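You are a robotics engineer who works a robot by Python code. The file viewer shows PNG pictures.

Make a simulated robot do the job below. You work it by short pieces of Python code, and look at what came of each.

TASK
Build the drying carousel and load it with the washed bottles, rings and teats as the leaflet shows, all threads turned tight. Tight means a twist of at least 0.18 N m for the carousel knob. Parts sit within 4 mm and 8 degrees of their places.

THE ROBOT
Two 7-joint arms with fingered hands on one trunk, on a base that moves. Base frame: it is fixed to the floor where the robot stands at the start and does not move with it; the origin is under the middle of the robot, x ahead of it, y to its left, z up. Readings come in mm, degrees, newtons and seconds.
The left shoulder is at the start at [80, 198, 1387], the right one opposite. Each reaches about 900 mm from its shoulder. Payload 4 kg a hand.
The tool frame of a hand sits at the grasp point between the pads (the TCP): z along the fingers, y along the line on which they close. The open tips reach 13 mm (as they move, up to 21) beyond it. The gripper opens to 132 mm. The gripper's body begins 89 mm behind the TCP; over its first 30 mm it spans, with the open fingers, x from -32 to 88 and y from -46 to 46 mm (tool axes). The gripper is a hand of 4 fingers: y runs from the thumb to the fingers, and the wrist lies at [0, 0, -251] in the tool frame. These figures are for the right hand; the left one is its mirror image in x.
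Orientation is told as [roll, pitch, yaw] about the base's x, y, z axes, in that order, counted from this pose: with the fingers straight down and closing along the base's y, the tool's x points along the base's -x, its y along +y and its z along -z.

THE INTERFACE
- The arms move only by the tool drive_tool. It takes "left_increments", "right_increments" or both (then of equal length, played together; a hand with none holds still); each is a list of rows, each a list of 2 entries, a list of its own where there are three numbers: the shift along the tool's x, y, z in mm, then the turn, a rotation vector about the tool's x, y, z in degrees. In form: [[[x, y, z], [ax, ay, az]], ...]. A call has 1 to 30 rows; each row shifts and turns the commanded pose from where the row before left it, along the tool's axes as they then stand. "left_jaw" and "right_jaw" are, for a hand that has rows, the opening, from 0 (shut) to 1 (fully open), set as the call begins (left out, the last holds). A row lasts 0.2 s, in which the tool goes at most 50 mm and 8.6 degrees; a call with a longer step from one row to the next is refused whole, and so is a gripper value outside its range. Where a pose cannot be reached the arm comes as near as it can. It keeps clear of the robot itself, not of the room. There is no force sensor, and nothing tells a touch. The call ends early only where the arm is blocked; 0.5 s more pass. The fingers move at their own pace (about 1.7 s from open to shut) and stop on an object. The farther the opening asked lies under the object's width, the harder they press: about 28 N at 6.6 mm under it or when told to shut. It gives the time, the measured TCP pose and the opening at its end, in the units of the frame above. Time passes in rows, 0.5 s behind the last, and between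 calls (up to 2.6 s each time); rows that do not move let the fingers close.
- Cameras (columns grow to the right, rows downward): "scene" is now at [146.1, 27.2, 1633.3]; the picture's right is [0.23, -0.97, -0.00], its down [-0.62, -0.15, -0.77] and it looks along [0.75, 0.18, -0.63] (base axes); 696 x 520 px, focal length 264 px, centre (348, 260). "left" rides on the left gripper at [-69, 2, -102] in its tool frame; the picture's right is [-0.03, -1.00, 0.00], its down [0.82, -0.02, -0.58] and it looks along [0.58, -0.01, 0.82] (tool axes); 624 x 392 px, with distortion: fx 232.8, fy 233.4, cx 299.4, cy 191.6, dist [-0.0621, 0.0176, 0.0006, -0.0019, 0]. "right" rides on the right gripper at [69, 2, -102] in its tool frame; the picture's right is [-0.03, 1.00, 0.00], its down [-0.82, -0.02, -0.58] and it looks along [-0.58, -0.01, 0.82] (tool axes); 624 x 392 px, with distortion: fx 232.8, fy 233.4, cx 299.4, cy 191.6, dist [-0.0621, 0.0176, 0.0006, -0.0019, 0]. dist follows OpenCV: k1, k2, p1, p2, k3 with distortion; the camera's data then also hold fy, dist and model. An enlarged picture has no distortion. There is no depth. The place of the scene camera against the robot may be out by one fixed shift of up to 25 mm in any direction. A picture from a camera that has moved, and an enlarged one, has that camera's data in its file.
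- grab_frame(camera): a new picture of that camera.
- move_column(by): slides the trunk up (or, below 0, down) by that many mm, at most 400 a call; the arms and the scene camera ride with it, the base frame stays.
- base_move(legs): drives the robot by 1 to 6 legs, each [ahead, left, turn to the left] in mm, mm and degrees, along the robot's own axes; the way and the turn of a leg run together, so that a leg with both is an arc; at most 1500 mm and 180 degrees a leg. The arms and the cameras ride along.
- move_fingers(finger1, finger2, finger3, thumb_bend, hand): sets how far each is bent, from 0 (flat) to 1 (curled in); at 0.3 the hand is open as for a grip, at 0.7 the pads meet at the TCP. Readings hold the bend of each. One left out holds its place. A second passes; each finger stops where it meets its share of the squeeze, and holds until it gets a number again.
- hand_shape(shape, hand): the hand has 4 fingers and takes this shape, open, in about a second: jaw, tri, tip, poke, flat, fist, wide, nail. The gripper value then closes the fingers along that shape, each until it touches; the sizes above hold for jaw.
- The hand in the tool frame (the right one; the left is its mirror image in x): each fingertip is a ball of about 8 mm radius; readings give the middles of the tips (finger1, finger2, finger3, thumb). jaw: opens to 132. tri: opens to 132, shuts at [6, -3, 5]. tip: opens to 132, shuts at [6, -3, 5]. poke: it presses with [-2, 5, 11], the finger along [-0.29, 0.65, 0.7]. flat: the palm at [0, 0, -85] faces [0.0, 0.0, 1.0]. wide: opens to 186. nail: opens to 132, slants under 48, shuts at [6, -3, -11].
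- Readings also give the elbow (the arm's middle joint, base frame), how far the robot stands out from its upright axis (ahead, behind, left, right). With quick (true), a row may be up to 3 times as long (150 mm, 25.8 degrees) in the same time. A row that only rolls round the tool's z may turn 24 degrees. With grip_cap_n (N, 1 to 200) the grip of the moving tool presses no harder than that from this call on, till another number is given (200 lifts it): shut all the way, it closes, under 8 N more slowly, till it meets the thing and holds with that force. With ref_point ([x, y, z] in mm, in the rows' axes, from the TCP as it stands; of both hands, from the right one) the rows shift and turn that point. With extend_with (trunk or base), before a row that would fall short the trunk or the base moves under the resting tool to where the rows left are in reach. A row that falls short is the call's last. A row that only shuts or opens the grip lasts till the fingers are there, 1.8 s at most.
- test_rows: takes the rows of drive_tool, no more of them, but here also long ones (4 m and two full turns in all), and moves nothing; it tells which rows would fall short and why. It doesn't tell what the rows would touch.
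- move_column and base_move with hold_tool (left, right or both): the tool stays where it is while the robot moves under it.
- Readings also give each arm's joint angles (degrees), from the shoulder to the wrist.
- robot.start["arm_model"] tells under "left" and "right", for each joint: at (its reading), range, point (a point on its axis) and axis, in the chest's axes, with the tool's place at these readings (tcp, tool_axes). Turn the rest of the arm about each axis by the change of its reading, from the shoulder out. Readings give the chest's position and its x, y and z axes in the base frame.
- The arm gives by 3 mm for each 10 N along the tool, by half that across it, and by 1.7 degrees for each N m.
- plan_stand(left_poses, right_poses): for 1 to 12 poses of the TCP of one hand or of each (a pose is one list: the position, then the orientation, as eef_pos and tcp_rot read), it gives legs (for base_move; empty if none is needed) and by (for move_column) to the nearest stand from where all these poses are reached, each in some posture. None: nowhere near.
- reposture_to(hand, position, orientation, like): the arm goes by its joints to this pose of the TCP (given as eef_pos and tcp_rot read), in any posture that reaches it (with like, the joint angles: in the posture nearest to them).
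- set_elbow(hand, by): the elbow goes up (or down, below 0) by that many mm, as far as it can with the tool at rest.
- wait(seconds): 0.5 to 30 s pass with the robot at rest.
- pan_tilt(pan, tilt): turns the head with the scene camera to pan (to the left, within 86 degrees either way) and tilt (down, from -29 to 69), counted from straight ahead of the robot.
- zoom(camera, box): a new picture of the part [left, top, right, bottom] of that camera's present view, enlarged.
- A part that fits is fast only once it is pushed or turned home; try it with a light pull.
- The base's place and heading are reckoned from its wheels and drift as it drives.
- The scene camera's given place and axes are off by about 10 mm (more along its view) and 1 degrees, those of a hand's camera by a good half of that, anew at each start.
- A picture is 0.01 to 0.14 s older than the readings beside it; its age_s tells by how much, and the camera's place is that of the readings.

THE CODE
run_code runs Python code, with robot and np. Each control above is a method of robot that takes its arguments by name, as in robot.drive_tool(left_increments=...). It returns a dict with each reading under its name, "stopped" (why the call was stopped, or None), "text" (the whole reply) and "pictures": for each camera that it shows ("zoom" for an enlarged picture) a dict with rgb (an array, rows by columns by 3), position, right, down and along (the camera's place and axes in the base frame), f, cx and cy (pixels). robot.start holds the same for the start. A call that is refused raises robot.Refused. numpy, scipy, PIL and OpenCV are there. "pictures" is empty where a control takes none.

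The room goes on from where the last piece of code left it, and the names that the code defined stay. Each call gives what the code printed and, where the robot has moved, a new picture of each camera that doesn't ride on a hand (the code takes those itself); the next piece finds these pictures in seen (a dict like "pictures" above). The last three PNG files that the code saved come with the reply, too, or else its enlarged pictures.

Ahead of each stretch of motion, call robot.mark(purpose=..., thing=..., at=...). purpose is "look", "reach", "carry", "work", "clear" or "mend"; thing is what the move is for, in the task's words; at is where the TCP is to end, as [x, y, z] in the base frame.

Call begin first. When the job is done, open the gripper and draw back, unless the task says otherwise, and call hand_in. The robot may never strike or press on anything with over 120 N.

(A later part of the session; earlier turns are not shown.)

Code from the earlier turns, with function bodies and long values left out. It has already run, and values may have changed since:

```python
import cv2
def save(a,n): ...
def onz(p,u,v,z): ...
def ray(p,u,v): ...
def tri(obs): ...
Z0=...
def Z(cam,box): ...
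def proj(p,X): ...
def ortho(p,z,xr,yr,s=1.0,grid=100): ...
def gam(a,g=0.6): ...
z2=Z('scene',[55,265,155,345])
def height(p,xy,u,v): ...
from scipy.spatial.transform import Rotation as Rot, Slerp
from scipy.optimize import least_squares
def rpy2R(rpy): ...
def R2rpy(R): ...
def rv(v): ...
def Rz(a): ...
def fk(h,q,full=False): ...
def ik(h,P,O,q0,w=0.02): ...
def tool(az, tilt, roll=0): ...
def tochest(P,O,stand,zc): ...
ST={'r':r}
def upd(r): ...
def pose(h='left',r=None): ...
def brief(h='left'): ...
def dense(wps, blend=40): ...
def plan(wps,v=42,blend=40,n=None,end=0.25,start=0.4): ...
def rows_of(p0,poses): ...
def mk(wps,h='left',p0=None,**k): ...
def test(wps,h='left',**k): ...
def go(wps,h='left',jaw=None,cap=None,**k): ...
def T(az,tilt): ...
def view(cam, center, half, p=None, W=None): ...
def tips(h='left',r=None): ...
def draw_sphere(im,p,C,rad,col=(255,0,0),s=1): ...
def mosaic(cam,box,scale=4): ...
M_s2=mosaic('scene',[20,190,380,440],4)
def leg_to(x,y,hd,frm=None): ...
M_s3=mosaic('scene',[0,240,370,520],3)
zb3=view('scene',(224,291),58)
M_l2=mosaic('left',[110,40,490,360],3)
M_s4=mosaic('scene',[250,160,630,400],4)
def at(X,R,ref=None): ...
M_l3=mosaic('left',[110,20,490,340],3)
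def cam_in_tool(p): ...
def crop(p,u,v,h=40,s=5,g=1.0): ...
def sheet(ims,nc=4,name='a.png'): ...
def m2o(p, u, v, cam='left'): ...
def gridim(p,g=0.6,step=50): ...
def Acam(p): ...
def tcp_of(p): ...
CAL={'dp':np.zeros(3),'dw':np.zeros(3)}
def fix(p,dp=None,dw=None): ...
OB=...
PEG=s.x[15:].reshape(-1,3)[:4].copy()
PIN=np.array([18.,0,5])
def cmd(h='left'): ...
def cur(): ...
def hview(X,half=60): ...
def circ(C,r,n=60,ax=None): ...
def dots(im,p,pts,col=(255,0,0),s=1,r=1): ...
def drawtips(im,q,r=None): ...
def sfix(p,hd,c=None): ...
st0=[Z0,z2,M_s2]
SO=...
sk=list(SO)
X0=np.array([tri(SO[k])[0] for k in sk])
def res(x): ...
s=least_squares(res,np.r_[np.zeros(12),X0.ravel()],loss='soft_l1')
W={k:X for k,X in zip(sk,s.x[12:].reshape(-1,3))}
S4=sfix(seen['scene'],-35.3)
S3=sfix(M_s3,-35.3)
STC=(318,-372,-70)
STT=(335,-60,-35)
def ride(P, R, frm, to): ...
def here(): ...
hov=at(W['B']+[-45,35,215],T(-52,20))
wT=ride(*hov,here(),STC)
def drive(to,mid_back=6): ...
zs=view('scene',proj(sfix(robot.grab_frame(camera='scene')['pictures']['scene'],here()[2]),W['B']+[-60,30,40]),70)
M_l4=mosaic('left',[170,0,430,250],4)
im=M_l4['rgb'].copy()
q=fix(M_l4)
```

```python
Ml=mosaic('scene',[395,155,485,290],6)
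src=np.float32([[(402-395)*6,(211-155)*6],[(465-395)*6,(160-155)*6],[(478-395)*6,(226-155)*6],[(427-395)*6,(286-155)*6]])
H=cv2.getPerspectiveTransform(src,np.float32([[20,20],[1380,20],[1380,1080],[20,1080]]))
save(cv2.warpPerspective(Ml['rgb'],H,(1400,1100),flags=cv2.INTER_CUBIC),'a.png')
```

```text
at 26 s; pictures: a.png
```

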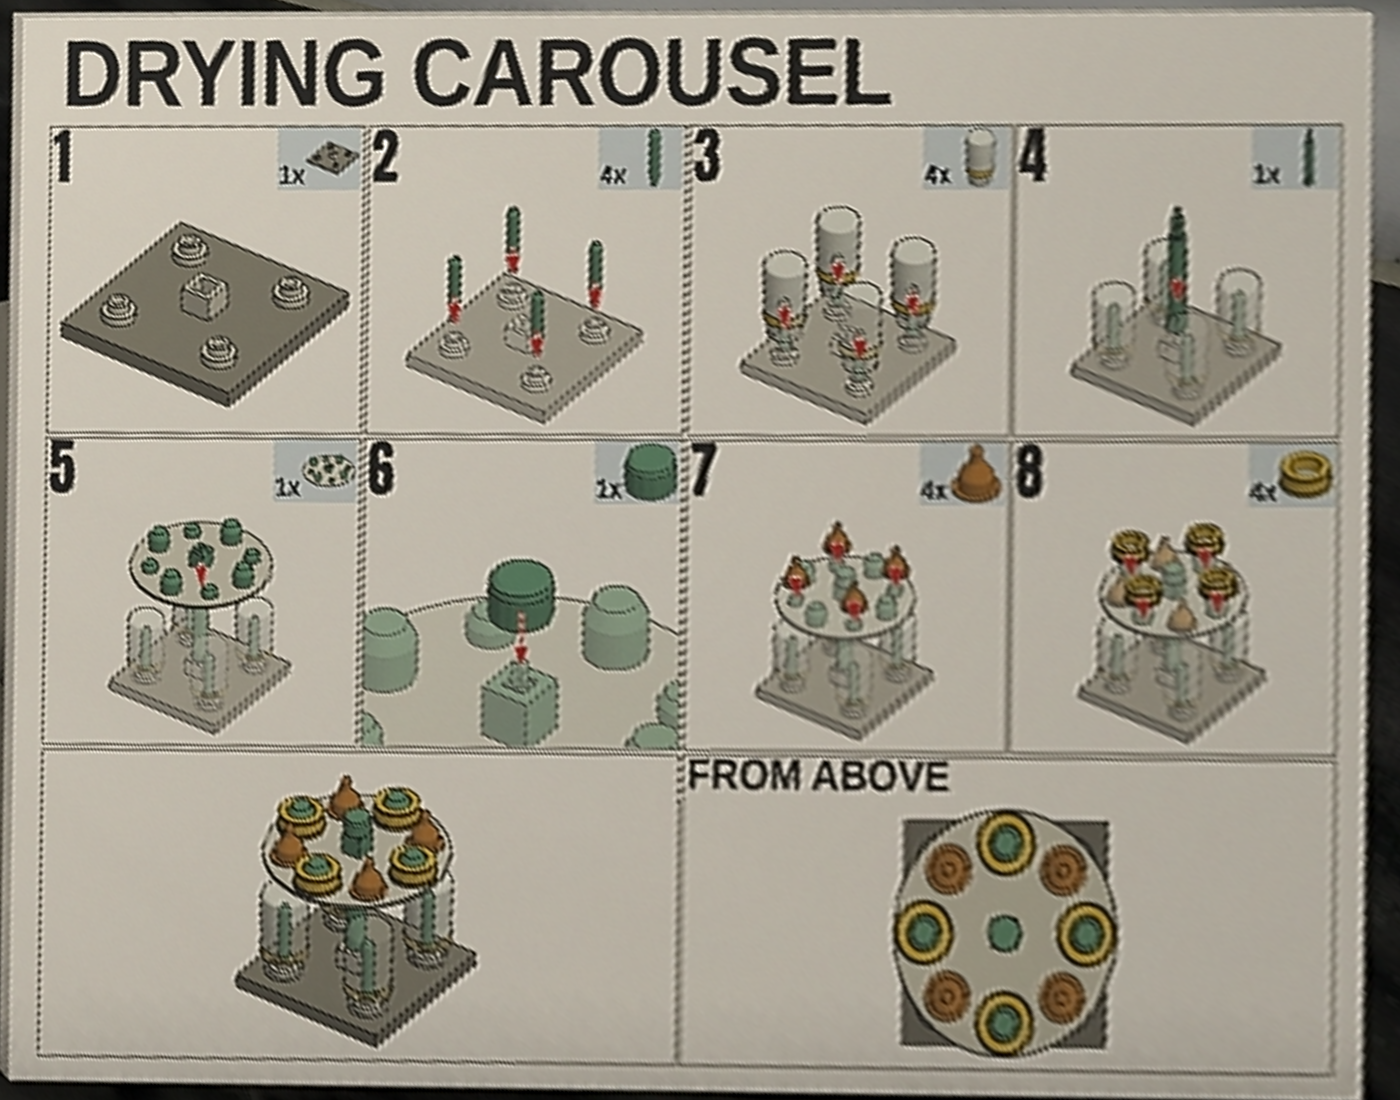

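```python
from scipy import ndimage as ndi
def rays(p,uv):
    x=(uv[:,0]-p['cx'])/p['f']; y=(uv[:,1]-p['cy'])/p['f']
    d=p['along']+x[:,None]*p['right']+y[:,None]*p['down']; return d/np.linalg.norm(d,axis=1)[:,None]
def sdf2(rho,s,prof):
    # prof: [(r,s)...] from the axis, round the outside, back to the axis
    pr=np.array(prof,float); best=np.full(rho.shape,1e9); ins=np.zeros(rho.shape,bool)
    for a,b in zip(pr[:-1],pr[1:]):
        e=b-a; t=np.clip(((rho-a[0])*e[0]+(s-a[1])*e[1])/(e@e+1e-12),0,1)
        best=np.minimum(best,(rho-a[0]-t*e[0])**2+(s-a[1]-t*e[1])**2)
        if abs(e[1])>1e-9: ins^=((a[1]>s)!=(b[1]>s))&(rho<a[0]+(s-a[1])*e[0]/e[1])
    return np.sqrt(best)*np.where(ins,-1,1)
def raydist(o,d,X,ax,prof,n=90):
    pr=np.array(prof); c=X+ax*(pr[:,1].max()+pr[:,1].min())/2; half=np.hypot((pr[:,1].max()-pr[:,1].min())/2,pr[:,0].max())+3
    t0=(d@(c-o))[:,None]; t=t0+np.linspace(-half,half,n)[None]; st=2*half/(n-1)
    for it in range(3):
        Q=o-X+t[...,None]*d[:,None,:]; s=Q@ax; rho=np.sqrt(np.maximum((Q**2).sum(-1)-s*s,0)); v=sdf2(rho,s,prof)
        i=v.argmin(1); tb=t[np.arange(len(d)),i][:,None]; t=tb+np.linspace(-st,st,13)[None]; st/=6
    return v.min(1)
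def score(rgb,kind):
    a=cv2.GaussianBlur(rgb.astype(np.float32),(0,0),1.0); R_,G_,B_=a[...,0],a[...,1],a[...,2]; S=a.sum(-1)+25
    if kind=='green': return (G_-R_)/S-0.045
    if kind=='orange': return (R_-G_)/S-0.085
    if kind=='yellow': return (G_-B_)/S-0.2
def outline(p,kind,step=3):
    sc=score(p['rgb'],kind); m=(sc>0).astype(np.uint8); m=cv2.morphologyEx(m,cv2.MORPH_OPEN,np.ones((3,3)))
    cs,_=cv2.findContours(m,cv2.RETR_LIST,cv2.CHAIN_APPROX_NONE); cs=[c[:,0] for c in cs if len(c)>40]
    if not cs: return np.zeros((0,2))
    uv=np.vstack([c[::step] for c in cs]).astype(float); h,w=m.shape
    uv=uv[(uv[:,0]>3)&(uv[:,1]>3)&(uv[:,0]<w-4)&(uv[:,1]<h-4)]
    # refine to the steepest colour step along the normal
    sm=cv2.GaussianBlur(m.astype(np.float32),(0,0),2.5); gy,gx=np.gradient(sm); ii=uv.astype(int)
    n=-np.stack([gx[ii[:,1],ii[:,0]],gy[ii[:,1],ii[:,0]]],1); n/=np.linalg.norm(n,axis=1)[:,None]+1e-9
    a=cv2.GaussianBlur(p['rgb'].astype(np.float32),(0,0),0.8); ts=np.arange(-3,3.01,0.25)
    Q=uv[:,None,:]+ts[None,:,None]*n[:,None,:]
    val=np.stack([ndi.map_coordinates(a[...,c],[Q[...,1],Q[...,0]],order=1,mode='nearest') for c in range(3)],-1)
    g=np.linalg.norm(val[:,4:]-val[:,:-4],axis=-1); return uv+ts[2:-2][g.argmax(1)][:,None]*n+0.5
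def axis(a,b): v=np.array([np.tan(np.radians(a)),np.tan(np.radians(b)),1.]); return v/np.linalg.norm(v)
def fit_rev(views,X,prof,kind,ab=(0,0),sX=(5,5,5),sab=5,gate=3,shape=None,sh0=(),ssh=2,shift=False,show=None):
    # views: list of pictures; X: origin of the profile; returns X, ab
    X=np.array(X,float); x0=np.r_[X,ab,sh0,np.zeros(3*(len(views)-1) if shift else 0)]; ns=len(sh0)
    allr=[(outline(p,kind)) for p in views]; x=x0.copy()
    def dist(x,i,d):
        pf=shape(*x[5:5+ns]) if shape else prof; off=x[5+ns+3*(i-1):5+ns+3*i] if (shift and i>0) else 0
        return raydist(views[i]['position'],d,x[:3]+off,axis(*x[3:5]),pf)
    sig=np.r_[sX,sab,sab,np.ones(ns)*ssh,np.ones(len(x0)-5-ns)*(shift or 1)]
    for g in (gate,gate/2,max(gate/4,0.7)):
        sel=[]
        for i,(p,uv) in enumerate(zip(views,allr)):
            d=rays(p,uv); e=dist(x,i,d); k=np.where(np.abs(e)<g)[0]; k=k[::max(1,len(k)//220)]; sel.append((d[k],uv[k]))
        f=lambda x: np.r_[np.concatenate([dist(x,i,d)/0.25 for i,(d,_) in enumerate(sel) if len(d)]),3*(x-x0)/sig]
        n=sum(len(d) for d,_ in sel)
        def f2(x):
            v=f(x); v[:n]=np.sign(v[:n])*np.sqrt(2*(np.sqrt(1+v[:n]**2)-1)); return v
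        s=least_squares(f2,x,diff_step=None,x_scale=1.0,jac=lambda x:np.stack([(f2(x+e*0.03)-f2(x-e*0.03))/0.06 for e in np.eye(len(x))],1),max_nfev=12); x=s.x
    sd=3*np.sqrt(np.diag(np.linalg.pinv(s.jac.T@s.jac)))
    print('fit',x,'sd',sd[:5],'n',[len(d) for d,_ in sel],'rms',round(float(np.median(np.abs(s.fun[:n]))*.25),2))
    if show is not None:
        pf=shape(*x[5:5+ns]) if shape else prof
        for i,p in enumerate(views):
            im=gam(p['rgb'],.8).copy(); off=x[5+ns+3*(i-1):5+ns+3*i] if (shift and i>0) else 0; ax=axis(*x[3:5])
            for u,v in sel[i][1]: cv2.circle(im,(int(u),int(v)),1,(255,255,0),-1)
            for r_,s_ in pf:
                if r_>0: dots(im,p,circ(x[:3]+off+ax*s_,r_,24,ax),r=0.8)
            show.append(im)
    return x
def sview(X,half=58):
    hd=here()[2]; b=sfix(robot.grab_frame(camera='scene')['pictures']['scene'],hd); return sfix(view('scene',proj(b,X),half),hd)
P,R=cur(); pin=P+R@PIN
vh=hview(pin+[0,0,-27],100); vs=sview(pin+[0,0,-40])
pegshape=lambda r,rt,lt,L,rs,ls:[(0,0),(rt,0),(r,-lt),(r,-L+ls),(rs,-L+ls),(rs,-L+1.0),(rs-1.0,-L),(0,-L)]
sh=[]; x=fit_rev([vh,vs],pin+[0,0,13],None,'green',shape=pegshape,sh0=(7,4.2,5,73,5,12),ssh=np.array([.3,1,1,2,1,3]),shift=4,sX=(2,2,2),gate=5,show=sh)
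print(R.T@(x[:3]-P)); sheet(sh,2)
```

```text
fit [ 988.71 -771.33 1116.55   -0.63   -0.19    7.02    4.22    4.63   76.5
    5.22   13.09   -1.94   -0.39   -1.54] sd [0.78 0.95 0.72 0.54 0.58] n [231, 71] rms 0.09
[20.44 -0.07 -8.11]
at 26 s; pictures: a.png
```

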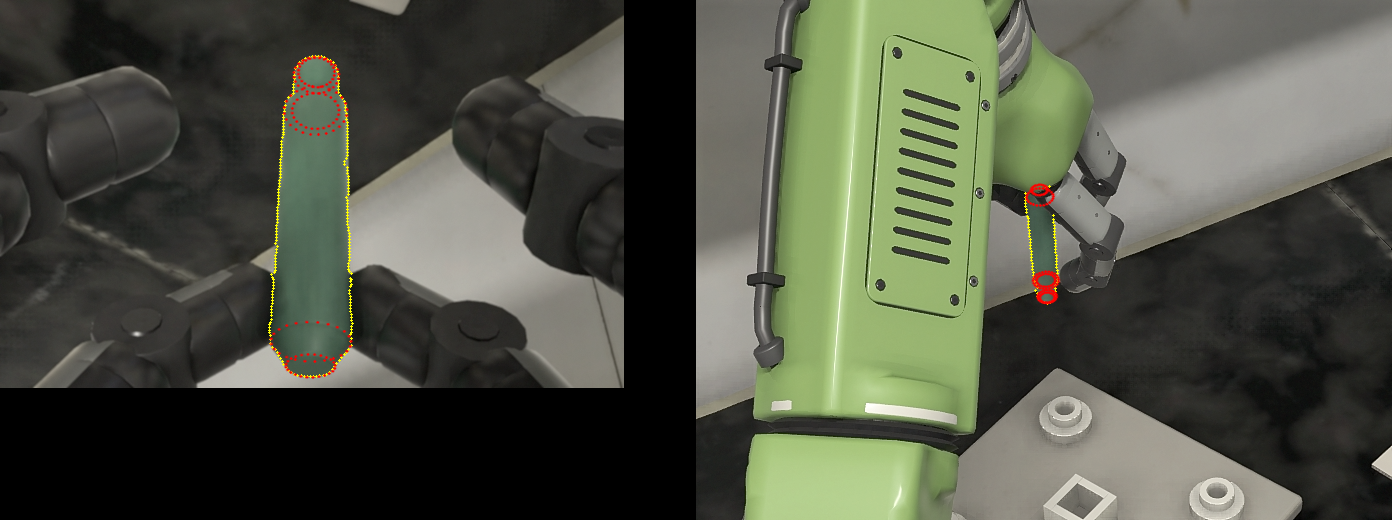

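```python
def edges_along(p,pts,nrm,rng,pol=0,img=None):
    # pts,nrm in pixels; returns offset of the strongest step and its strength
    a=img if img is not None else cv2.GaussianBlur(p['rgb'].astype(np.float32).mean(-1),(0,0),0.8)
    ts=np.arange(-rng-.5,rng+.51,0.25); Q=pts[:,None,:]-0.5+ts[None,:,None]*nrm[:,None,:]
    v=ndi.map_coordinates(a,[Q[...,1],Q[...,0]],order=1,mode='nearest'); g=v[:,4:]-v[:,:-4]; g=np.abs(g) if pol==0 else g*pol
    g=g*np.exp(-0.5*(ts[2:-2]/(rng*1.2))**2)
    return ts[2:-2][g.argmax(1)],g.max(1)
def fit_curves(views,model,x0,sig,rngs=(2.0,1.0,0.6,0.5),show=None,thr=3,mask=None,quiet=False):
    # model(x,i)-> list of (pts3d, tangent3d, polarity); normal = tangent turned to the right seen from above
    x0=np.array(x0,float); x=x0.copy(); sig=np.array(sig,float)
    imgs=[cv2.GaussianBlur(p['rgb'].astype(np.float32).mean(-1),(0,0),0.8) for p in views]
    for rg in rngs:
        obs=[]
        for i,p in enumerate(views):
            for j,(pts,tan,pol) in enumerate(model(x,i)):
                uv=proj(p,pts); t=proj(p,pts+0.1*tan)-uv; t/=np.linalg.norm(t,axis=1)[:,None]+1e-12; n=np.stack([-t[:,1],t[:,0]],1)
                ppm=p['f']/((pts-p['position'])@p['along']).mean(); h,w=imgs[i].shape
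                if ppm<0: continue
                off,g=edges_along(p,uv,n,max(rg*ppm,1.5),pol,imgs[i]); ok=(g>thr)&(uv[:,0]>4)&(uv[:,1]>4)&(uv[:,0]<w-5)&(uv[:,1]<h-5)
                if mask is not None: ok&=mask(i,uv)
                obs.append((i,j,ok,uv+off[:,None]*n,n,max(0.5,0.12*ppm)))
        def f(x):
            M=[model(x,i) for i in range(len(views))]
            e=np.concatenate([(((proj(views[i],M[i][j][0])-q)*n).sum(1)/sg)[ok] for i,j,ok,q,n,sg in obs]); e=np.sign(e)*np.sqrt(np.log1p(e*e))
            return np.r_[e,3*(x-x0)/sig]
        s=least_squares(f,x,jac=lambda x:np.stack([(f(x+e*0.01)-f(x-e*0.01))/0.02 for e in np.eye(len(x))],1),max_nfev=15); x=s.x
    sd=3*np.sqrt(np.diag(np.linalg.pinv(s.jac.T@s.jac)))
    if not quiet: print('curves',x,'sd',sd,'n',len(s.fun),'med',round(float(np.median(np.abs(s.fun))),2))
    if show is not None:
        for i,p in enumerate(views):
            im=p['rgb'].copy()
            for pts,_,_ in model(x,i): dots(im,p,pts,r=0.7)
            show.append(im)
    return x
def ccurve(C,r,pol,n=36,a0=0,a1=360):
    t=np.radians(np.linspace(a0,a1,n,endpoint=False)); return (np.array(C)+r*np.stack([np.cos(t),np.sin(t),0*t],1),np.stack([-np.sin(t),np.cos(t),0*t],1),pol)
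def lcurve(A,B,pol,n=12,m=0.1):
    A,B=np.array(A,float),np.array(B,float); t=np.linspace(m,1-m,n)[:,None]; return (A+t*(B-A),np.tile((B-A)/np.linalg.norm(B-A),(n,1)),pol)
SOCK={'A':(1,1),'B':(1,-1),'C':(-1,-1),'D':(-1,1)}
def plate_pt(x,u,v,dz=0): return np.array([x[0],x[1],x[2]+dz])+Rz(x[3])@[u,v,0]
def plate_model(x,a=60.7,rh=5.6,ro=10.3,rf=17,hf=6,keys='ABCD',cam=None):
    out=[]
    for k in keys:
        C=plate_pt(x,a*SOCK[k][0],a*SOCK[k][1]); out+=[ccurve(C,rh,1,20),ccurve(C,ro,0,30)]
        az=np.degrees(np.arctan2(*(C-cam)[1::-1])); out+=[ccurve(C-[0,0,hf],rf,-1,24,az-80,az+80)]
    return out
vh=fix(mosaic('left',[180,0,400,110],5)); vs=sview([955,-767,890])
cx_=np.mean([W[k] for k in 'ABCD'],0)
XB=onz(fix(M_l4),572,313,889); XC=onz(fix(M_l4),172,174,889); print(XB,XC,np.linalg.norm(XB-XC))
off=(XB-W['B']+XC-W['C'])/2
sh=[]
def mdl(x,i):
    xx=x[:4].copy()
    if i==1: xx[:2]+=x[9:11]; xx[3]+=x[11]
    return plate_model(xx,*x[4:9],keys='BC' if i==0 else 'BCD',cam=[vh,vs][i]['position'])
x=fit_curves([vh,vs],mdl,[*(cx_+off),20.1,60.7,5.6,10.3,17,6,0,0,0],[3,3,2,1,.5,1,1,1,2,3,3,.5],rngs=(3,2,1,.6,.5),show=sh); PL=x[:4].copy(); sheet(sh,1)
```

```text
[1036.82 -801.95  889.  ] [ 923.3  -843.65  889.  ] 120.93020754793748
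curves [ 959.45 -766.44  888.17   20.3    60.59    6.42   10.97   17.23    7.9
   -2.08   -0.27   -0.67] sd [0.14 0.24 0.74 0.05 0.14 0.09 0.06 0.19 0.4  0.48 0.15 0.1 ] n 377 med 0.48
at 26 s; pictures: a.png
```

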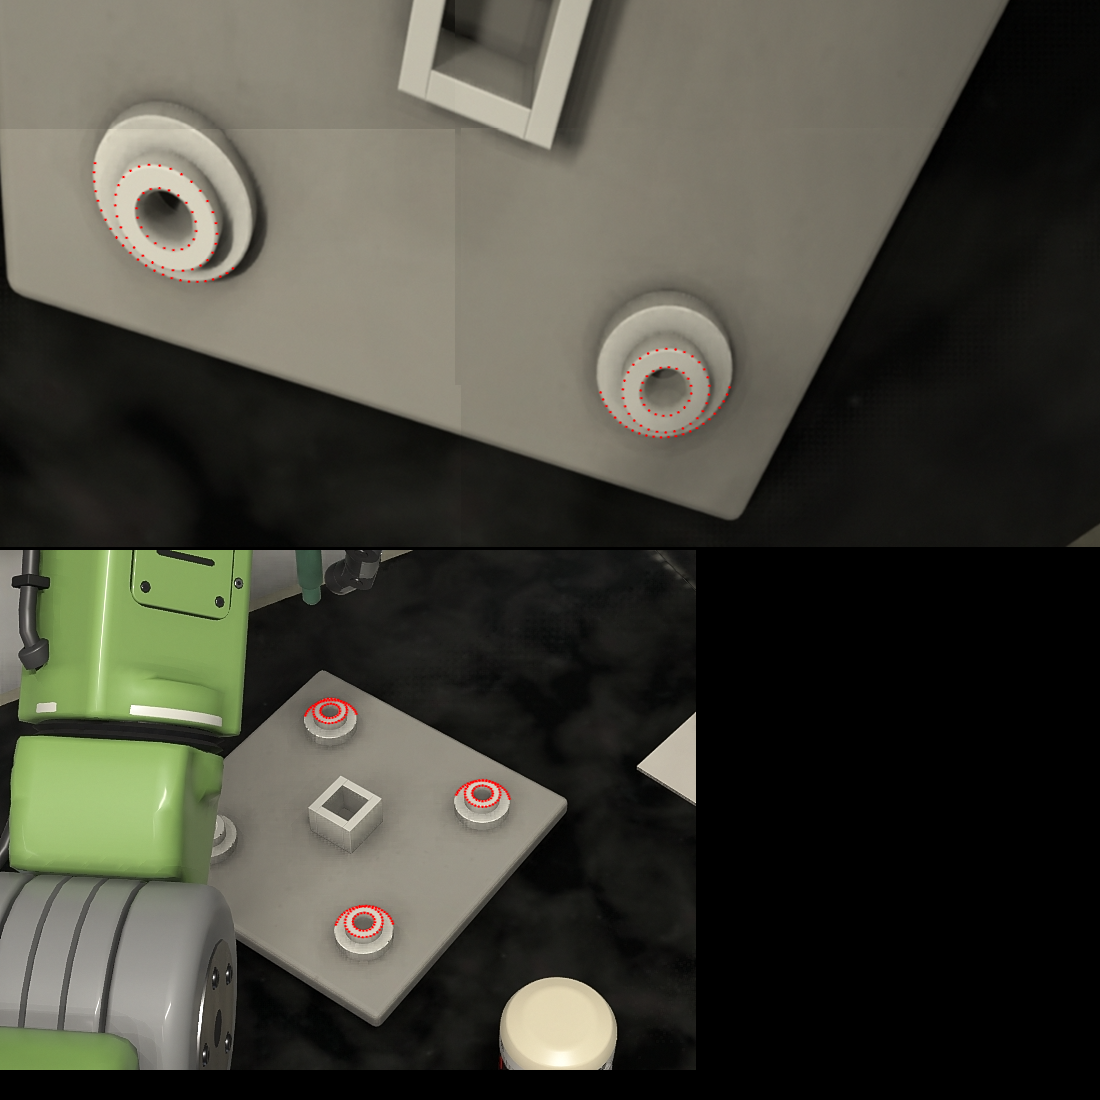

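```python
PEGPROF=pegshape(7.0,4.2,4.63,76.5,5.2,13.1); PEGL=76.5
PA=60.6; PSH=(PA,6.35,10.95,17.2,7.9)
def sock(k,PLx=None): return plate_pt(PL if PLx is None else PLx,PA*SOCK[k][0],PA*SOCK[k][1])
Pc,Rc=vh['P'],vh['R']
ax=axis(-0.63,-0.19); HELD={'top':Rc.T@(np.array([988.71,-771.33,1116.55])-Pc),'ax':Rc.T@ax}
HELD['tip']=HELD['top']-PEGL*HELD['ax']
def upright(R,axt,k=1.0):
    a=R@axt; v=np.cross(a,[0,0,1.]); return Rot.from_rotvec(k*v/ (np.linalg.norm(v)+1e-12)*np.arcsin(np.linalg.norm(v))).as_matrix()@R
Rp=upright(T(-52,20),HELD['ax'])
w=at(sock('B')+[0,0,6],Rp,HELD['tip'])
robot.mark(purpose="carry",thing="first peg",at=list(map(float,w[0])))
p0=(cmd(),pose()[1]); print(p0[0],pose()[0],Pc)
r=go([(w[0]+[0,0,50],Rp),w],p0=p0,v=32,end=0.15); brief()
def peg_check(k,half=70):
    global PL
    P,R=cur(); top=P+R@HELD['top']; ax=R@HELD['ax']; tip=top-PEGL*ax
    vh=hview(tip+[0,0,22],105); vz=hview(tip+[0,0,-3],52); vs=sview(tip)
    sh=[]; P,R=vh['P'],vh['R']; top=P+R@HELD['top']; ax=R@HELD['ax']
    x=fit_rev([vh,vz],top,PEGPROF,'green',ab=np.degrees(np.arctan(ax[:2]/ax[2])),sX=(1.5,1.5,1.5),sab=1.5,gate=2.5)
    ax=axis(*x[3:5]); top=x[:3]; tip=top-PEGL*ax; HELD.update(top=R.T@(top-P),ax=R.T@ax,tip=R.T@(tip-P))
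    gm=ndi.binary_dilation(score(vz['rgb'],'green')>0,iterations=6)
    mask=lambda i,uv: ~gm[np.clip(uv[:,1].astype(int),0,gm.shape[0]-1),np.clip(uv[:,0].astype(int),0,gm.shape[1]-1)]
    S=sock(k)
    def mdl(x,i):
        az=np.degrees(np.arctan2(*(x-vz['position'])[1::-1]))
        return [ccurve(x,PSH[1],1,40),ccurve(x,PSH[2],0,60),ccurve(x-[0,0,PSH[4]],PSH[3],-1,40,az-100,az+100)]
    S2=fit_curves([vz],mdl,S,[3,3,0.7],rngs=(3,2,1,.6,.5),mask=mask)
    print('socket moved',S2-S,'tip-socket',tip-S2,'tilt',x[3:5],'tip in tool',HELD['tip'])
    im=vz['rgb'].copy()
    for pts,_,_ in mdl(S2,0): dots(im,vz,pts,r=0.7)
    dots(im,vz,circ(tip+ax,5.2,30,ax),(0,0,255),r=.8); dots(im,vz,circ([tip[0],tip[1],S2[2]],5.2,30),(255,255,0),r=.8)
    u,v=proj(vs,tip); sheet([im,vh['rgb'],cv2.resize(cv2.getRectSubPix(vs['rgb'],(156,100),(float(u),float(v))),None,fx=4,fy=4,interpolation=cv2.INTER_CUBIC)],2)
    return tip,S2,(P,R)
tip,S2,PR=peg_check('B')
```

```text
[ 979.58 -757.48 1102.04] [ 978.4 -758.4 1102. ] [ 978.81 -758.48 1101.77]
rows 8 err [ 2.05 -0.25  0.34] [-0.07 -0.01 -0.07]
t 28.4 pos [1029.3, -789.7, 956.3] rot [0.5, 20.0, 128.1] w 44.0 q [32.4, 39.2, 6.3, 55.9, 155.2, 98.5, 45.6] elb [735.8, -535.0, 1166.9] base [320.3, -370.5, -69.7] chestz 1390.3
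fit [1037.3  -801.66  970.7    -0.5     0.61] sd [0.29 0.4  0.93 0.49 0.63] n [182, 146] rms 0.14
curves [1037.49 -802.96  889.14] sd [0.29 0.33 0.52] n 107 med 0.92
socket moved [ 0.19 -0.7   0.97] tip-socket [0.48 0.48 5.06] tilt [-0.5   0.61] tip in tool [-5.4  -0.75 63.99]
at 28 s; pictures: scene, a.png
```

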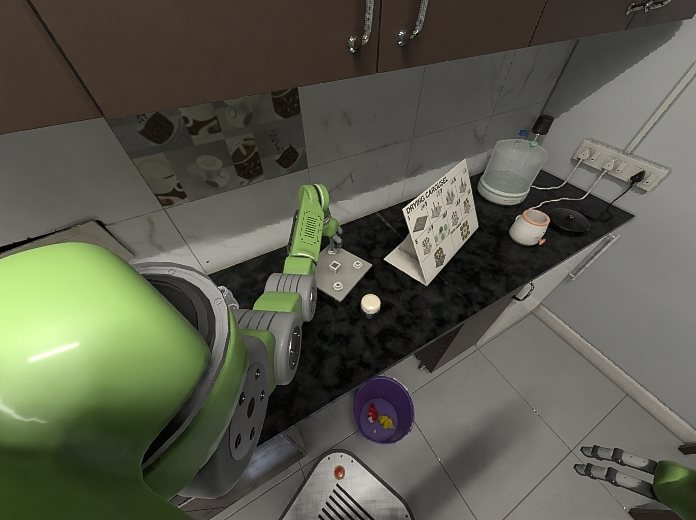

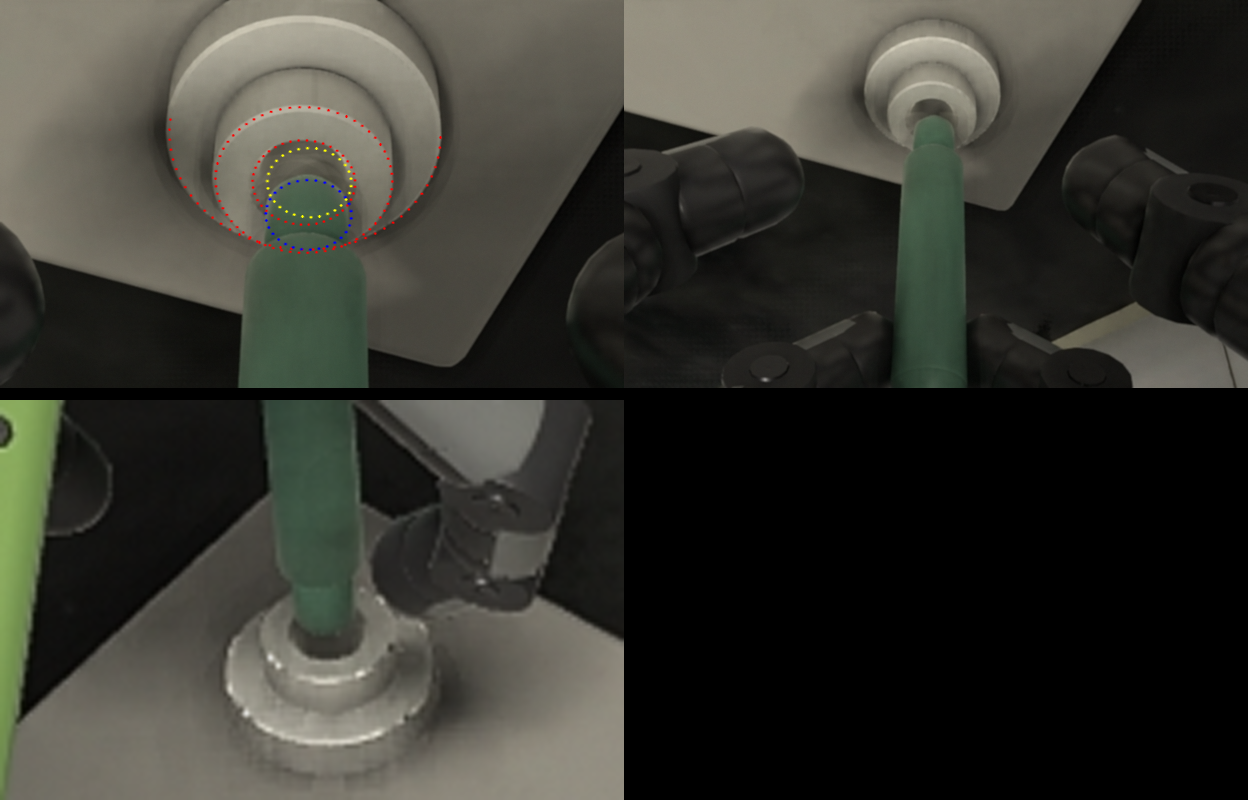

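```python
def rel(d,n=None,v=5,drot=None,jaw=None,cap=None,h='left',**k):
    P,R=pose(h); R2=R if drot is None else rv(drot)@R
    return go([(P+np.array(d,float),R2)],h,n=n,v=v,jaw=jaw,cap=cap,**k)
def relpath(ds,v=5,jaw=None,h='left',**k):
    P,R=pose(h); return go([(P+np.array(d,float),R) for d in ds],h,v=v,jaw=jaw,**k)
robot.mark(purpose="carry",thing="first peg",at=list(map(float,pose()[0]+[0,0,-18])))
PL[2]=888.8
r=relpath([[-.45,-.45,-2],[-.45,-.45,-9]],v=3.5,start=1,end=.6); brief()
P,R=cur(); vz=hview(S2+[0,0,3],52); vh=hview(S2+[0,0,22],105)
x=fit_rev([vh],vh['P']+vh['R']@HELD['top'],PEGPROF,'green',sX=(1,1,1),sab=1.5,gate=2); print(vh['R'].T@(x[:3]-vh['P']),HELD['top'],x[2]-PEGL-S2[2])
sheet([vz['rgb'],vh['rgb']],2)
```

```text
rows 4 err [-2.95  0.05 -1.9 ] [0. 0. 0.]
t 29.5 pos [1025.9, -790.1, 945.4] rot [0.5, 20.0, 128.1] w 44.0 q [32.3, 39.0, 5.6, 55.5, 156.0, 96.7, 46.4] elb [730.4, -532.0, 1164.3] base [320.3, -370.5, -69.7] chestz 1390.3
fit [1035.63 -801.68  961.69   -1.17    0.95] sd [0.48 0.6  0.57 0.6  0.72] n [172] rms 0.12
[19.61  0.08 -8.36] [19.67  0.02 -8.27] -3.9556143285403778
at 30 s; pictures: scene, a.png
```

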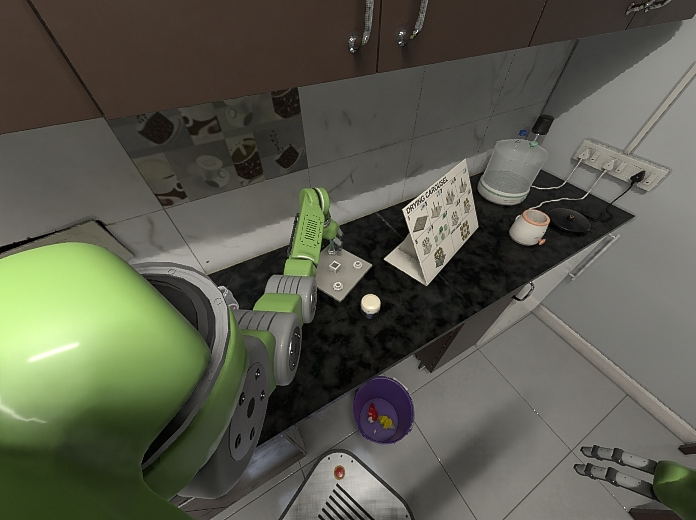

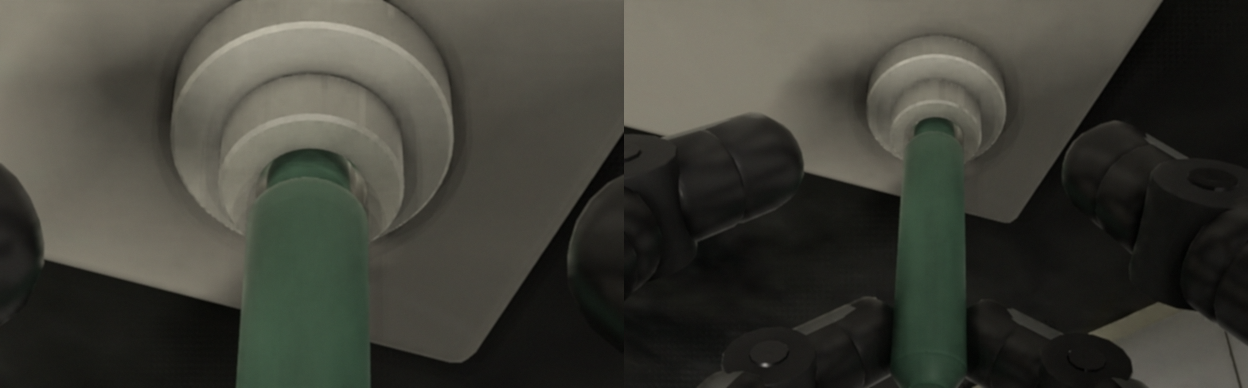

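```python
robot.mark(purpose="work",thing="first peg",at=list(map(float,pose()[0]+[0,0,-10])))
c0=cmd(); r=relpath([[0,0,-13]],v=4,start=1,end=.4); brief(); print(r['left_fingertips'],c0,cmd())
vz=hview(S2+[0,0,3],52); vh=hview(S2+[0,0,22],105)
x=fit_rev([vh],vh['P']+vh['R']@HELD['top'],PEGPROF,'green',sX=(1,1,3),sab=1.5,gate=3); print(vh['R'].T@(x[:3]-vh['P']),HELD['top'],x[2]-PEGL-S2[2],vh['P'])
vs=sview(S2);u,v=proj(vs,S2)
sheet([vz['rgb'],vh['rgb'],cv2.resize(cv2.getRectSubPix(vs['rgb'],(156,100),(float(u),float(v))),None,fx=4,fy=4,interpolation=cv2.INTER_CUBIC)],2)
```

```text
rows 5 err [ 1.7 -0.7  5.7] [-0.41 -0.44  0.03]
t 30.9 pos [1027.6, -790.8, 938.1] rot [0.4, 20.6, 128.1] w 44.0 q [32.4, 39.8, 4.4, 54.0, 157.4, 93.7, 47.4] elb [730.3, -533.3, 1167.3] base [320.4, -370.5, -69.7] chestz 1390.7
[[-18.7, 29.5, 5.1], [18.0, 11.1, 5.2], [18.3, -10.7, 5.0], [-18.1, -29.8, 4.4]] [1026.39 -789.96  947.3 ] [1026.3  -789.94  934.15]
fit [1036.71 -803.28  955.08   -0.84    1.09] sd [0.44 0.53 0.5  0.29 0.24] n [177] rms 0.13
[19.87  0.16 -9.85] [19.67  0.02 -8.27] -10.562760596965632 [1027.42 -791.28  938.91]
at 31 s; pictures: scene, a.png
```

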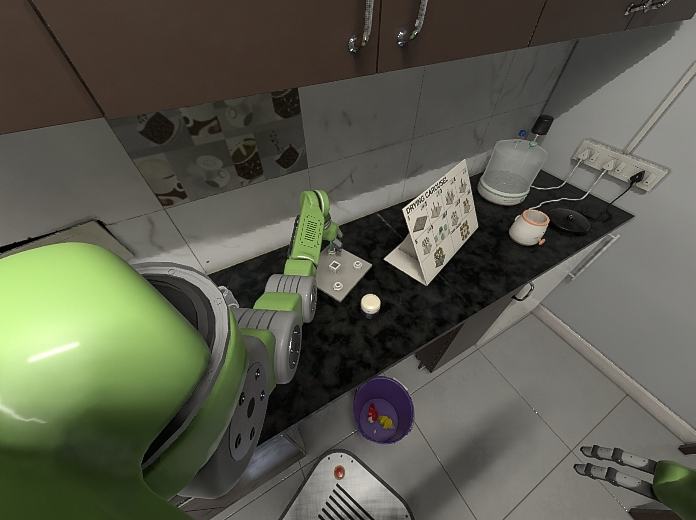

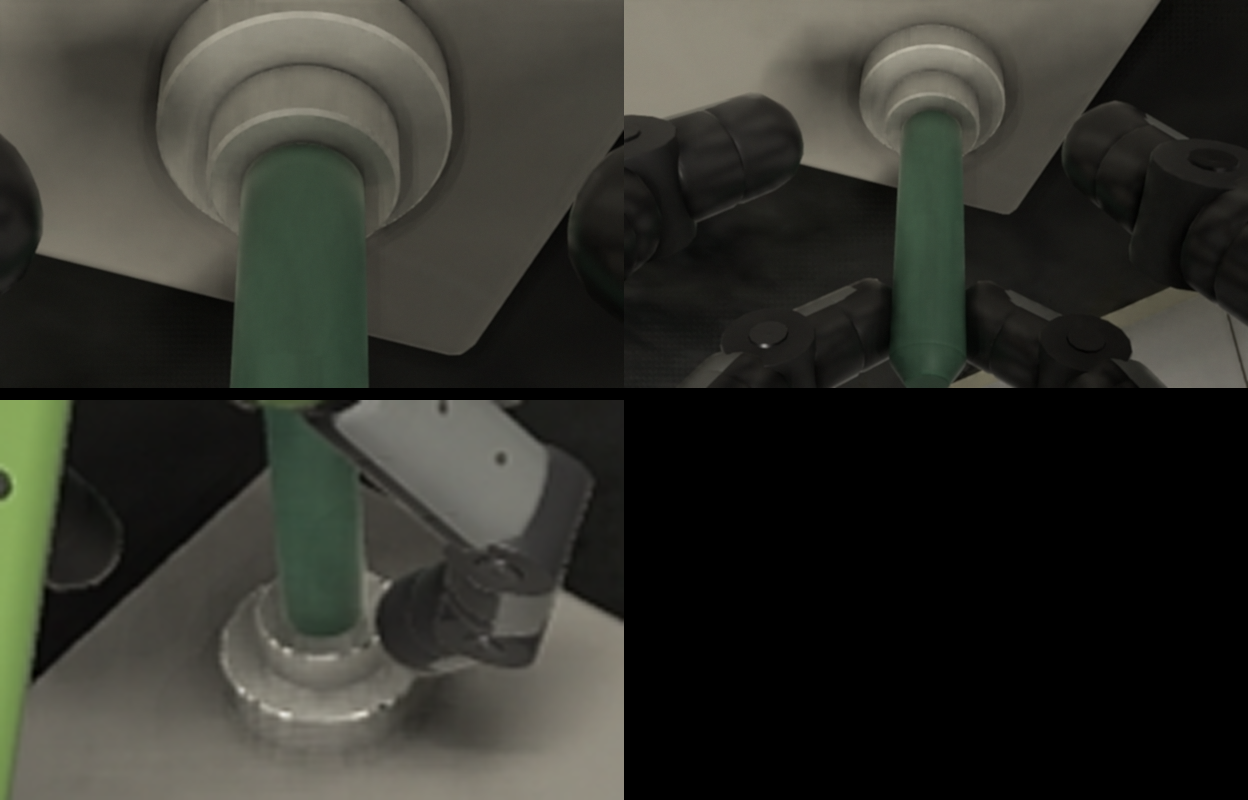

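```python
def seat_check(S,vz,show=True):
    gm=ndi.binary_dilation(score(vz['rgb'],'green')>0,iterations=6)
    mask=lambda i,uv: ~gm[np.clip(uv[:,1].astype(int),0,gm.shape[0]-1),np.clip(uv[:,0].astype(int),0,gm.shape[1]-1)]
    def mdl(x,i):
        az=np.degrees(np.arctan2(*(x-vz['position'])[1::-1]))
        return [ccurve(x,PSH[2],0,60),ccurve(x-[0,0,PSH[4]],PSH[3],-1,40,az-100,az+100)]
    S3=fit_curves([vz],mdl,S,[3,3,0.5],rngs=(2,1,.6,.5),mask=mask)
    im=gam(vz['rgb'],.8).copy()
    for pts,_,_ in mdl(S3,0): dots(im,vz,pts,r=0.7)
    dots(im,vz,circ(S3,7,30),(255,255,0),r=.8); dots(im,vz,circ(S3+[0,0,2.5],7,30),(0,0,255),r=.8)
    return S3,im
S3,im=seat_check(S2,vz); save(cv2.resize(im,None,fx=2,fy=2,interpolation=cv2.INTER_CUBIC),'a.png')
```

```text
curves [1038.06 -805.04  889.04] sd [0.24 0.3  0.42] n 70 med 0.85
at 31 s; pictures: a.png
```

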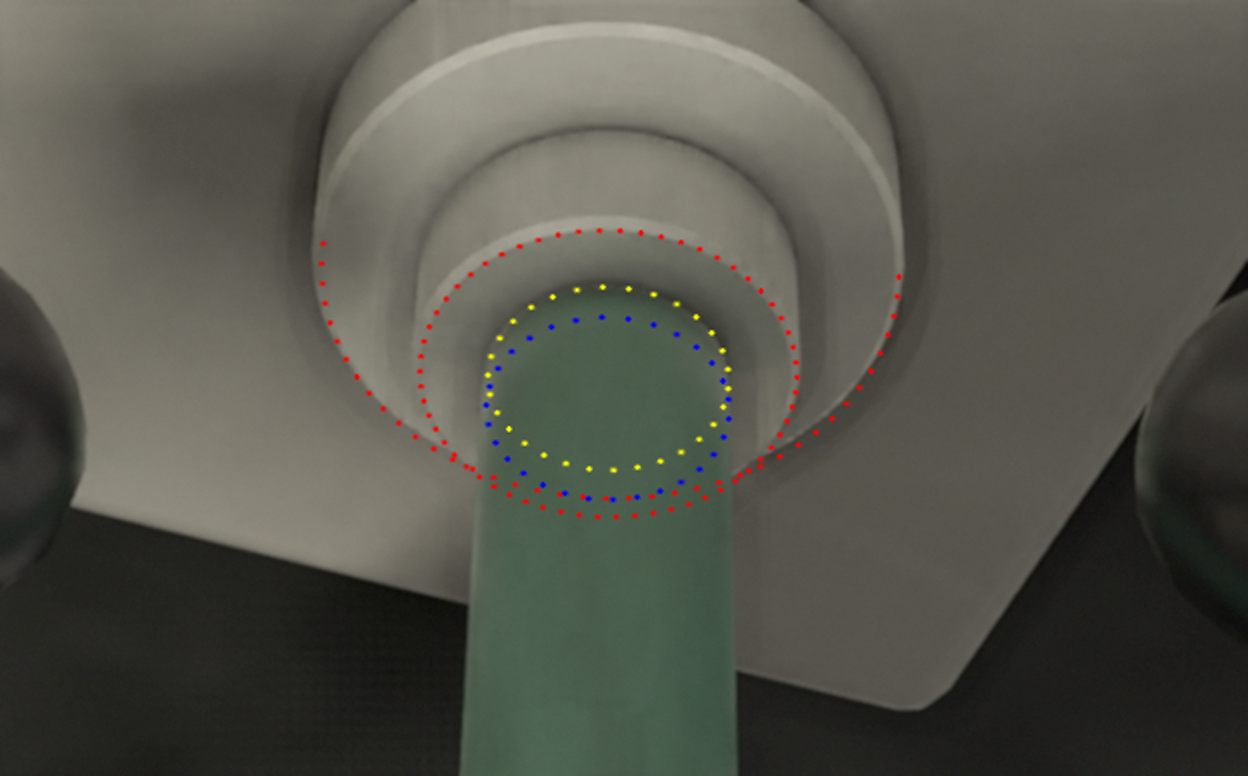

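```python
vz_seat=vz; vh_seat=vh
robot.mark(purpose="work",thing="first peg",at=list(map(float,pose()[0]+[0,0,3])))
r=relpath([[0,0,8.5]],v=5,start=1,end=.6); brief(); print(r['left_fingertips'],cmd())
vz=hview(S2+[0,0,3],52); vh=hview(S2+[0,0,22],105)
x=fit_rev([vh],vh['P']+vh['R']@HELD['top'],PEGPROF,'green',sX=(1,1,3),sab=1.5,gate=3); print(vh['R'].T@(x[:3]-vh['P']),x[2]-PEGL-S2[2],vh['P'])
S3,im=seat_check(S2,vz); sheet([gam(vz_seat['rgb'],.8),gam(vz['rgb'],.8),im,vh['rgb']],2)
```

```text
rows 3 err [-1.8  1.2 -6.9] [ 0.57  0.57 -0.13]
t 31.7 pos [1025.8, -789.6, 939.7] rot [0.5, 19.8, 128.0] w 43.8 q [32.4, 39.5, 5.0, 54.4, 156.7, 95.3, 46.7] elb [730.3, -533.3, 1167.3] base [320.4, -370.5, -69.7] chestz 1391.7
[[-18.7, 29.5, 5.1], [18.3, 11.0, 5.6], [18.0, -11.4, 5.6], [-18.1, -29.8, 4.4]] [1026.39 -790.29  942.41]
fit [1036.96 -803.13  955.35   -0.58    0.79] sd [0.49 0.61 0.49 0.54 0.64] n [177] rms 0.12
[19.64  0.34 -8.68] -10.29430569807846 [1027.59 -790.76  940.51]
curves [1038.21 -804.87  889.1 ] sd [0.24 0.29 0.43] n 71 med 0.93
at 32 s; pictures: scene, a.png
```

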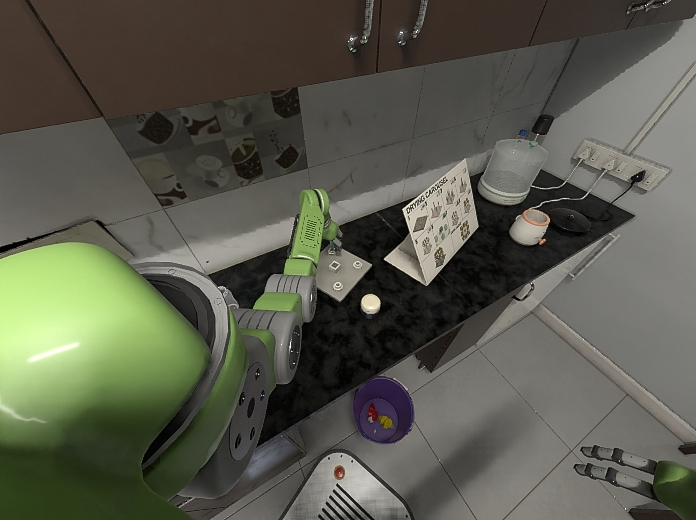

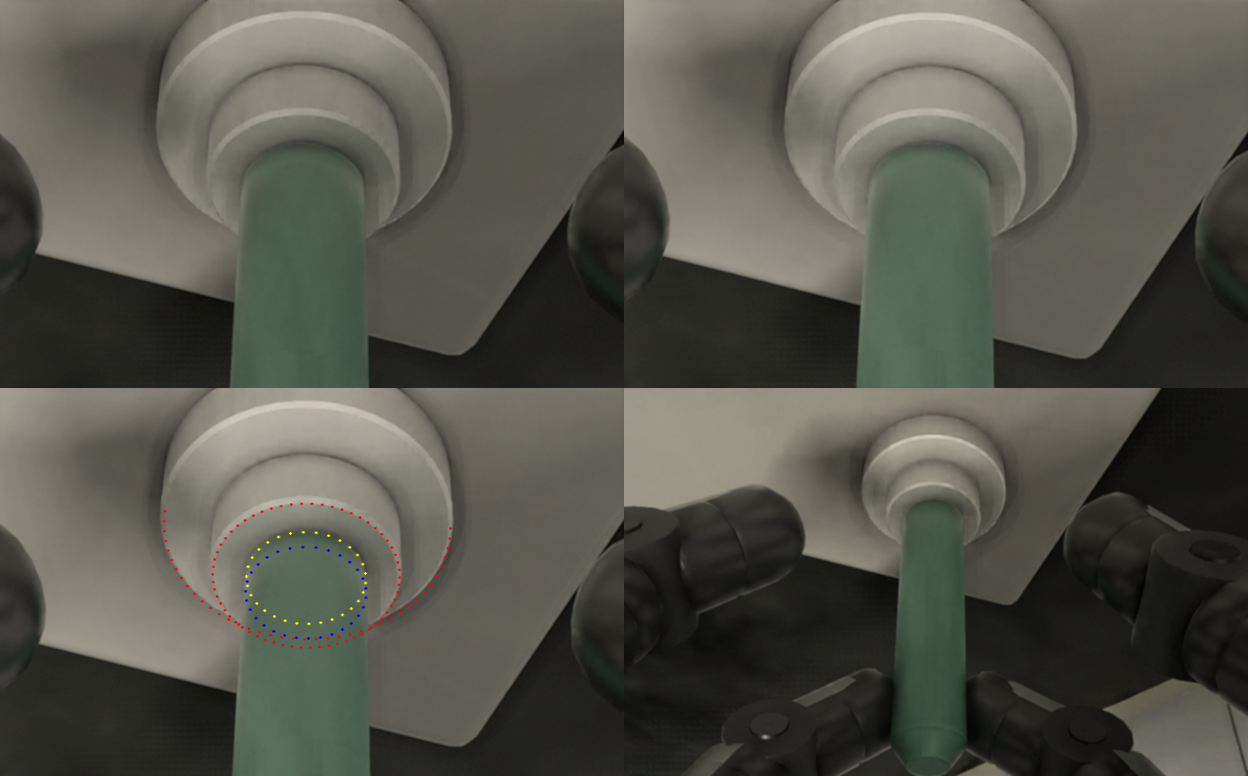

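```python
def go2(wps,jaw=None,wait=0,h='left',cap=None,**k):
    p0=k.pop('p0',None) or (cmd(h),pose(h)[1])
    rows=[[[0,0,0],[0,0,0]]]*wait+mk(wps,h,p0=p0,**k)
    for i in range(0,len(rows),30):
        kw={h+'_increments':rows[i:i+30]}
        if jaw is not None and i==0: kw[h+'_jaw']=float(jaw)
        if cap is not None and i==0: kw['grip_cap_n']=cap
        r=upd(robot.drive_tool(**kw))
        if r['stopped']: break
    P,R=pose(h); print('rows',len(rows),'err',P-wps[-1][0],np.degrees(Rot.from_matrix(R@wps[-1][1].T).as_rotvec()).round(2)); brief(h)
    return r
def mark(p,t,X): robot.mark(purpose=p,thing=t,at=[round(float(v),1) for v in X])
P,R=pose()
hovT=(np.array([1078,160,1112.]),T(0,20)); wC=ride(*hovT,here(),STT); print(wC[0])
mark("clear","first peg",wC[0])
r=go2([(P+[0,0,70],R),wC],jaw=0.3,wait=1,v=42)
vs=sview(sock('B')+[-30,0,20]); sh=[]
x=fit_rev([vs],sock('B')+[0,0,66],PEGPROF,'green',sX=(3,3,1),sab=2,show=sh); save(vs['rgb'],'a.png')
```

```text
[1056.49 -612.6  1112.  ]
rows 10 err [-0.79  0.5  -2.2 ] [-0.12  0.32  0.2 ]
t 34.8 pos [1055.7, -612.1, 1109.8] rot [0.3, 19.8, 145.6] w 39.9 q [48.0, 24.5, 33.1, 72.8, 128.1, 143.6, 23.4] elb [745.9, -464.1, 1180.0] base [320.3, -370.5, -69.7] chestz 1391.4
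fit [1033.61 -803.33  954.45    0.14   -0.11] sd [0.97 0.57 0.94 0.63 0.25] n [57] rms 0.15
at 35 s; pictures: scene, a.png
```

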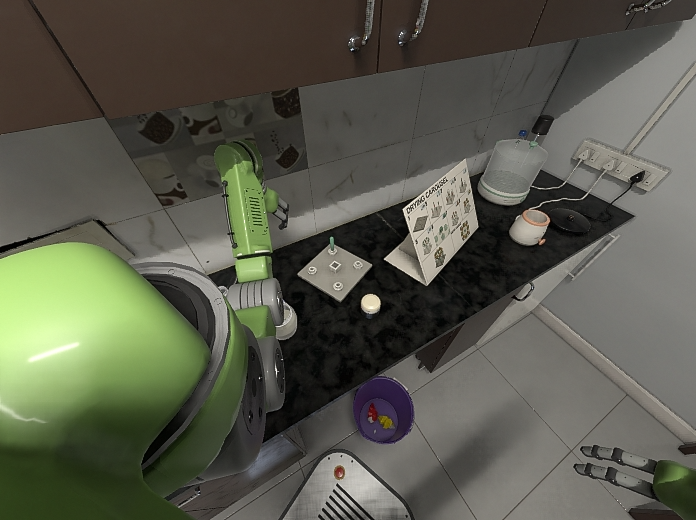

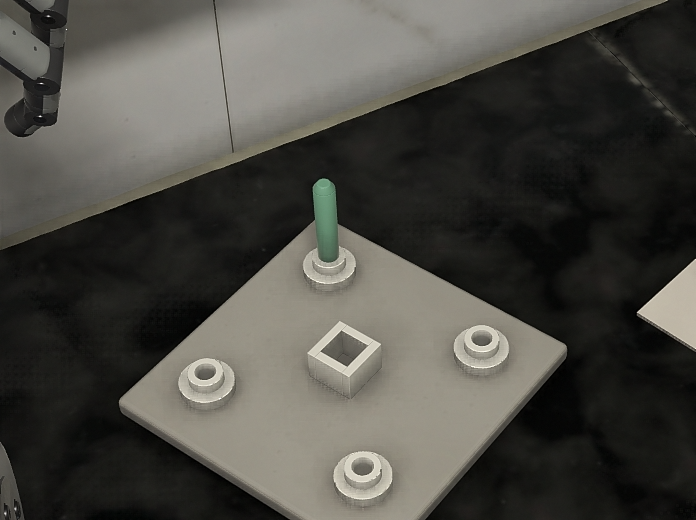

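```python
mark("reach","second peg",hovT[0]); r=drive(STT)
def find_peg(X0,half=75,sX=(6,6,1.0),gate=6):
    X0=np.array(X0,float); vh=hview(X0-[0,0,25],half); sh=[]
    x=fit_rev([vh],X0,PEGPROF[:3]+[(7,-58),(0,-58)],'green',sX=sX,sab=0.5,gate=gate,show=sh)
    return x[:3],vh,sh[0]
X,vh,im=find_peg(PEG[1]); print(X-PEG[1])
for i in (2,3): dots(im,vh,circ(PEG[i]+X-PEG[1],4.2,16),(0,0,255))
save(cv2.resize(im,None,fx=2,fy=2,interpolation=cv2.INTER_CUBIC),'a.png')
```

```text
[[-135.7, 76.7, 17.35], [-97.9, 122.0, 17.35]] took 3.0
t 37.8 pos [1075.0, 165.4, 1111.6] rot [0.4, 19.9, -179.1] w 39.9 q [47.9, 24.4, 33.3, 72.7, 127.9, 143.9, 23.2] elb [740.1, 106.6, 1181.1] base [334.1, -61.7, -34.7] chestz 1390.0
fit [1085.81  185.76  938.78   -0.1    -0.12] sd [0.49 0.19 0.96 0.49 0.3 ] n [83] rms 0.08
[-3.28  1.09 -0.14]
at 38 s; pictures: scene, a.png
```

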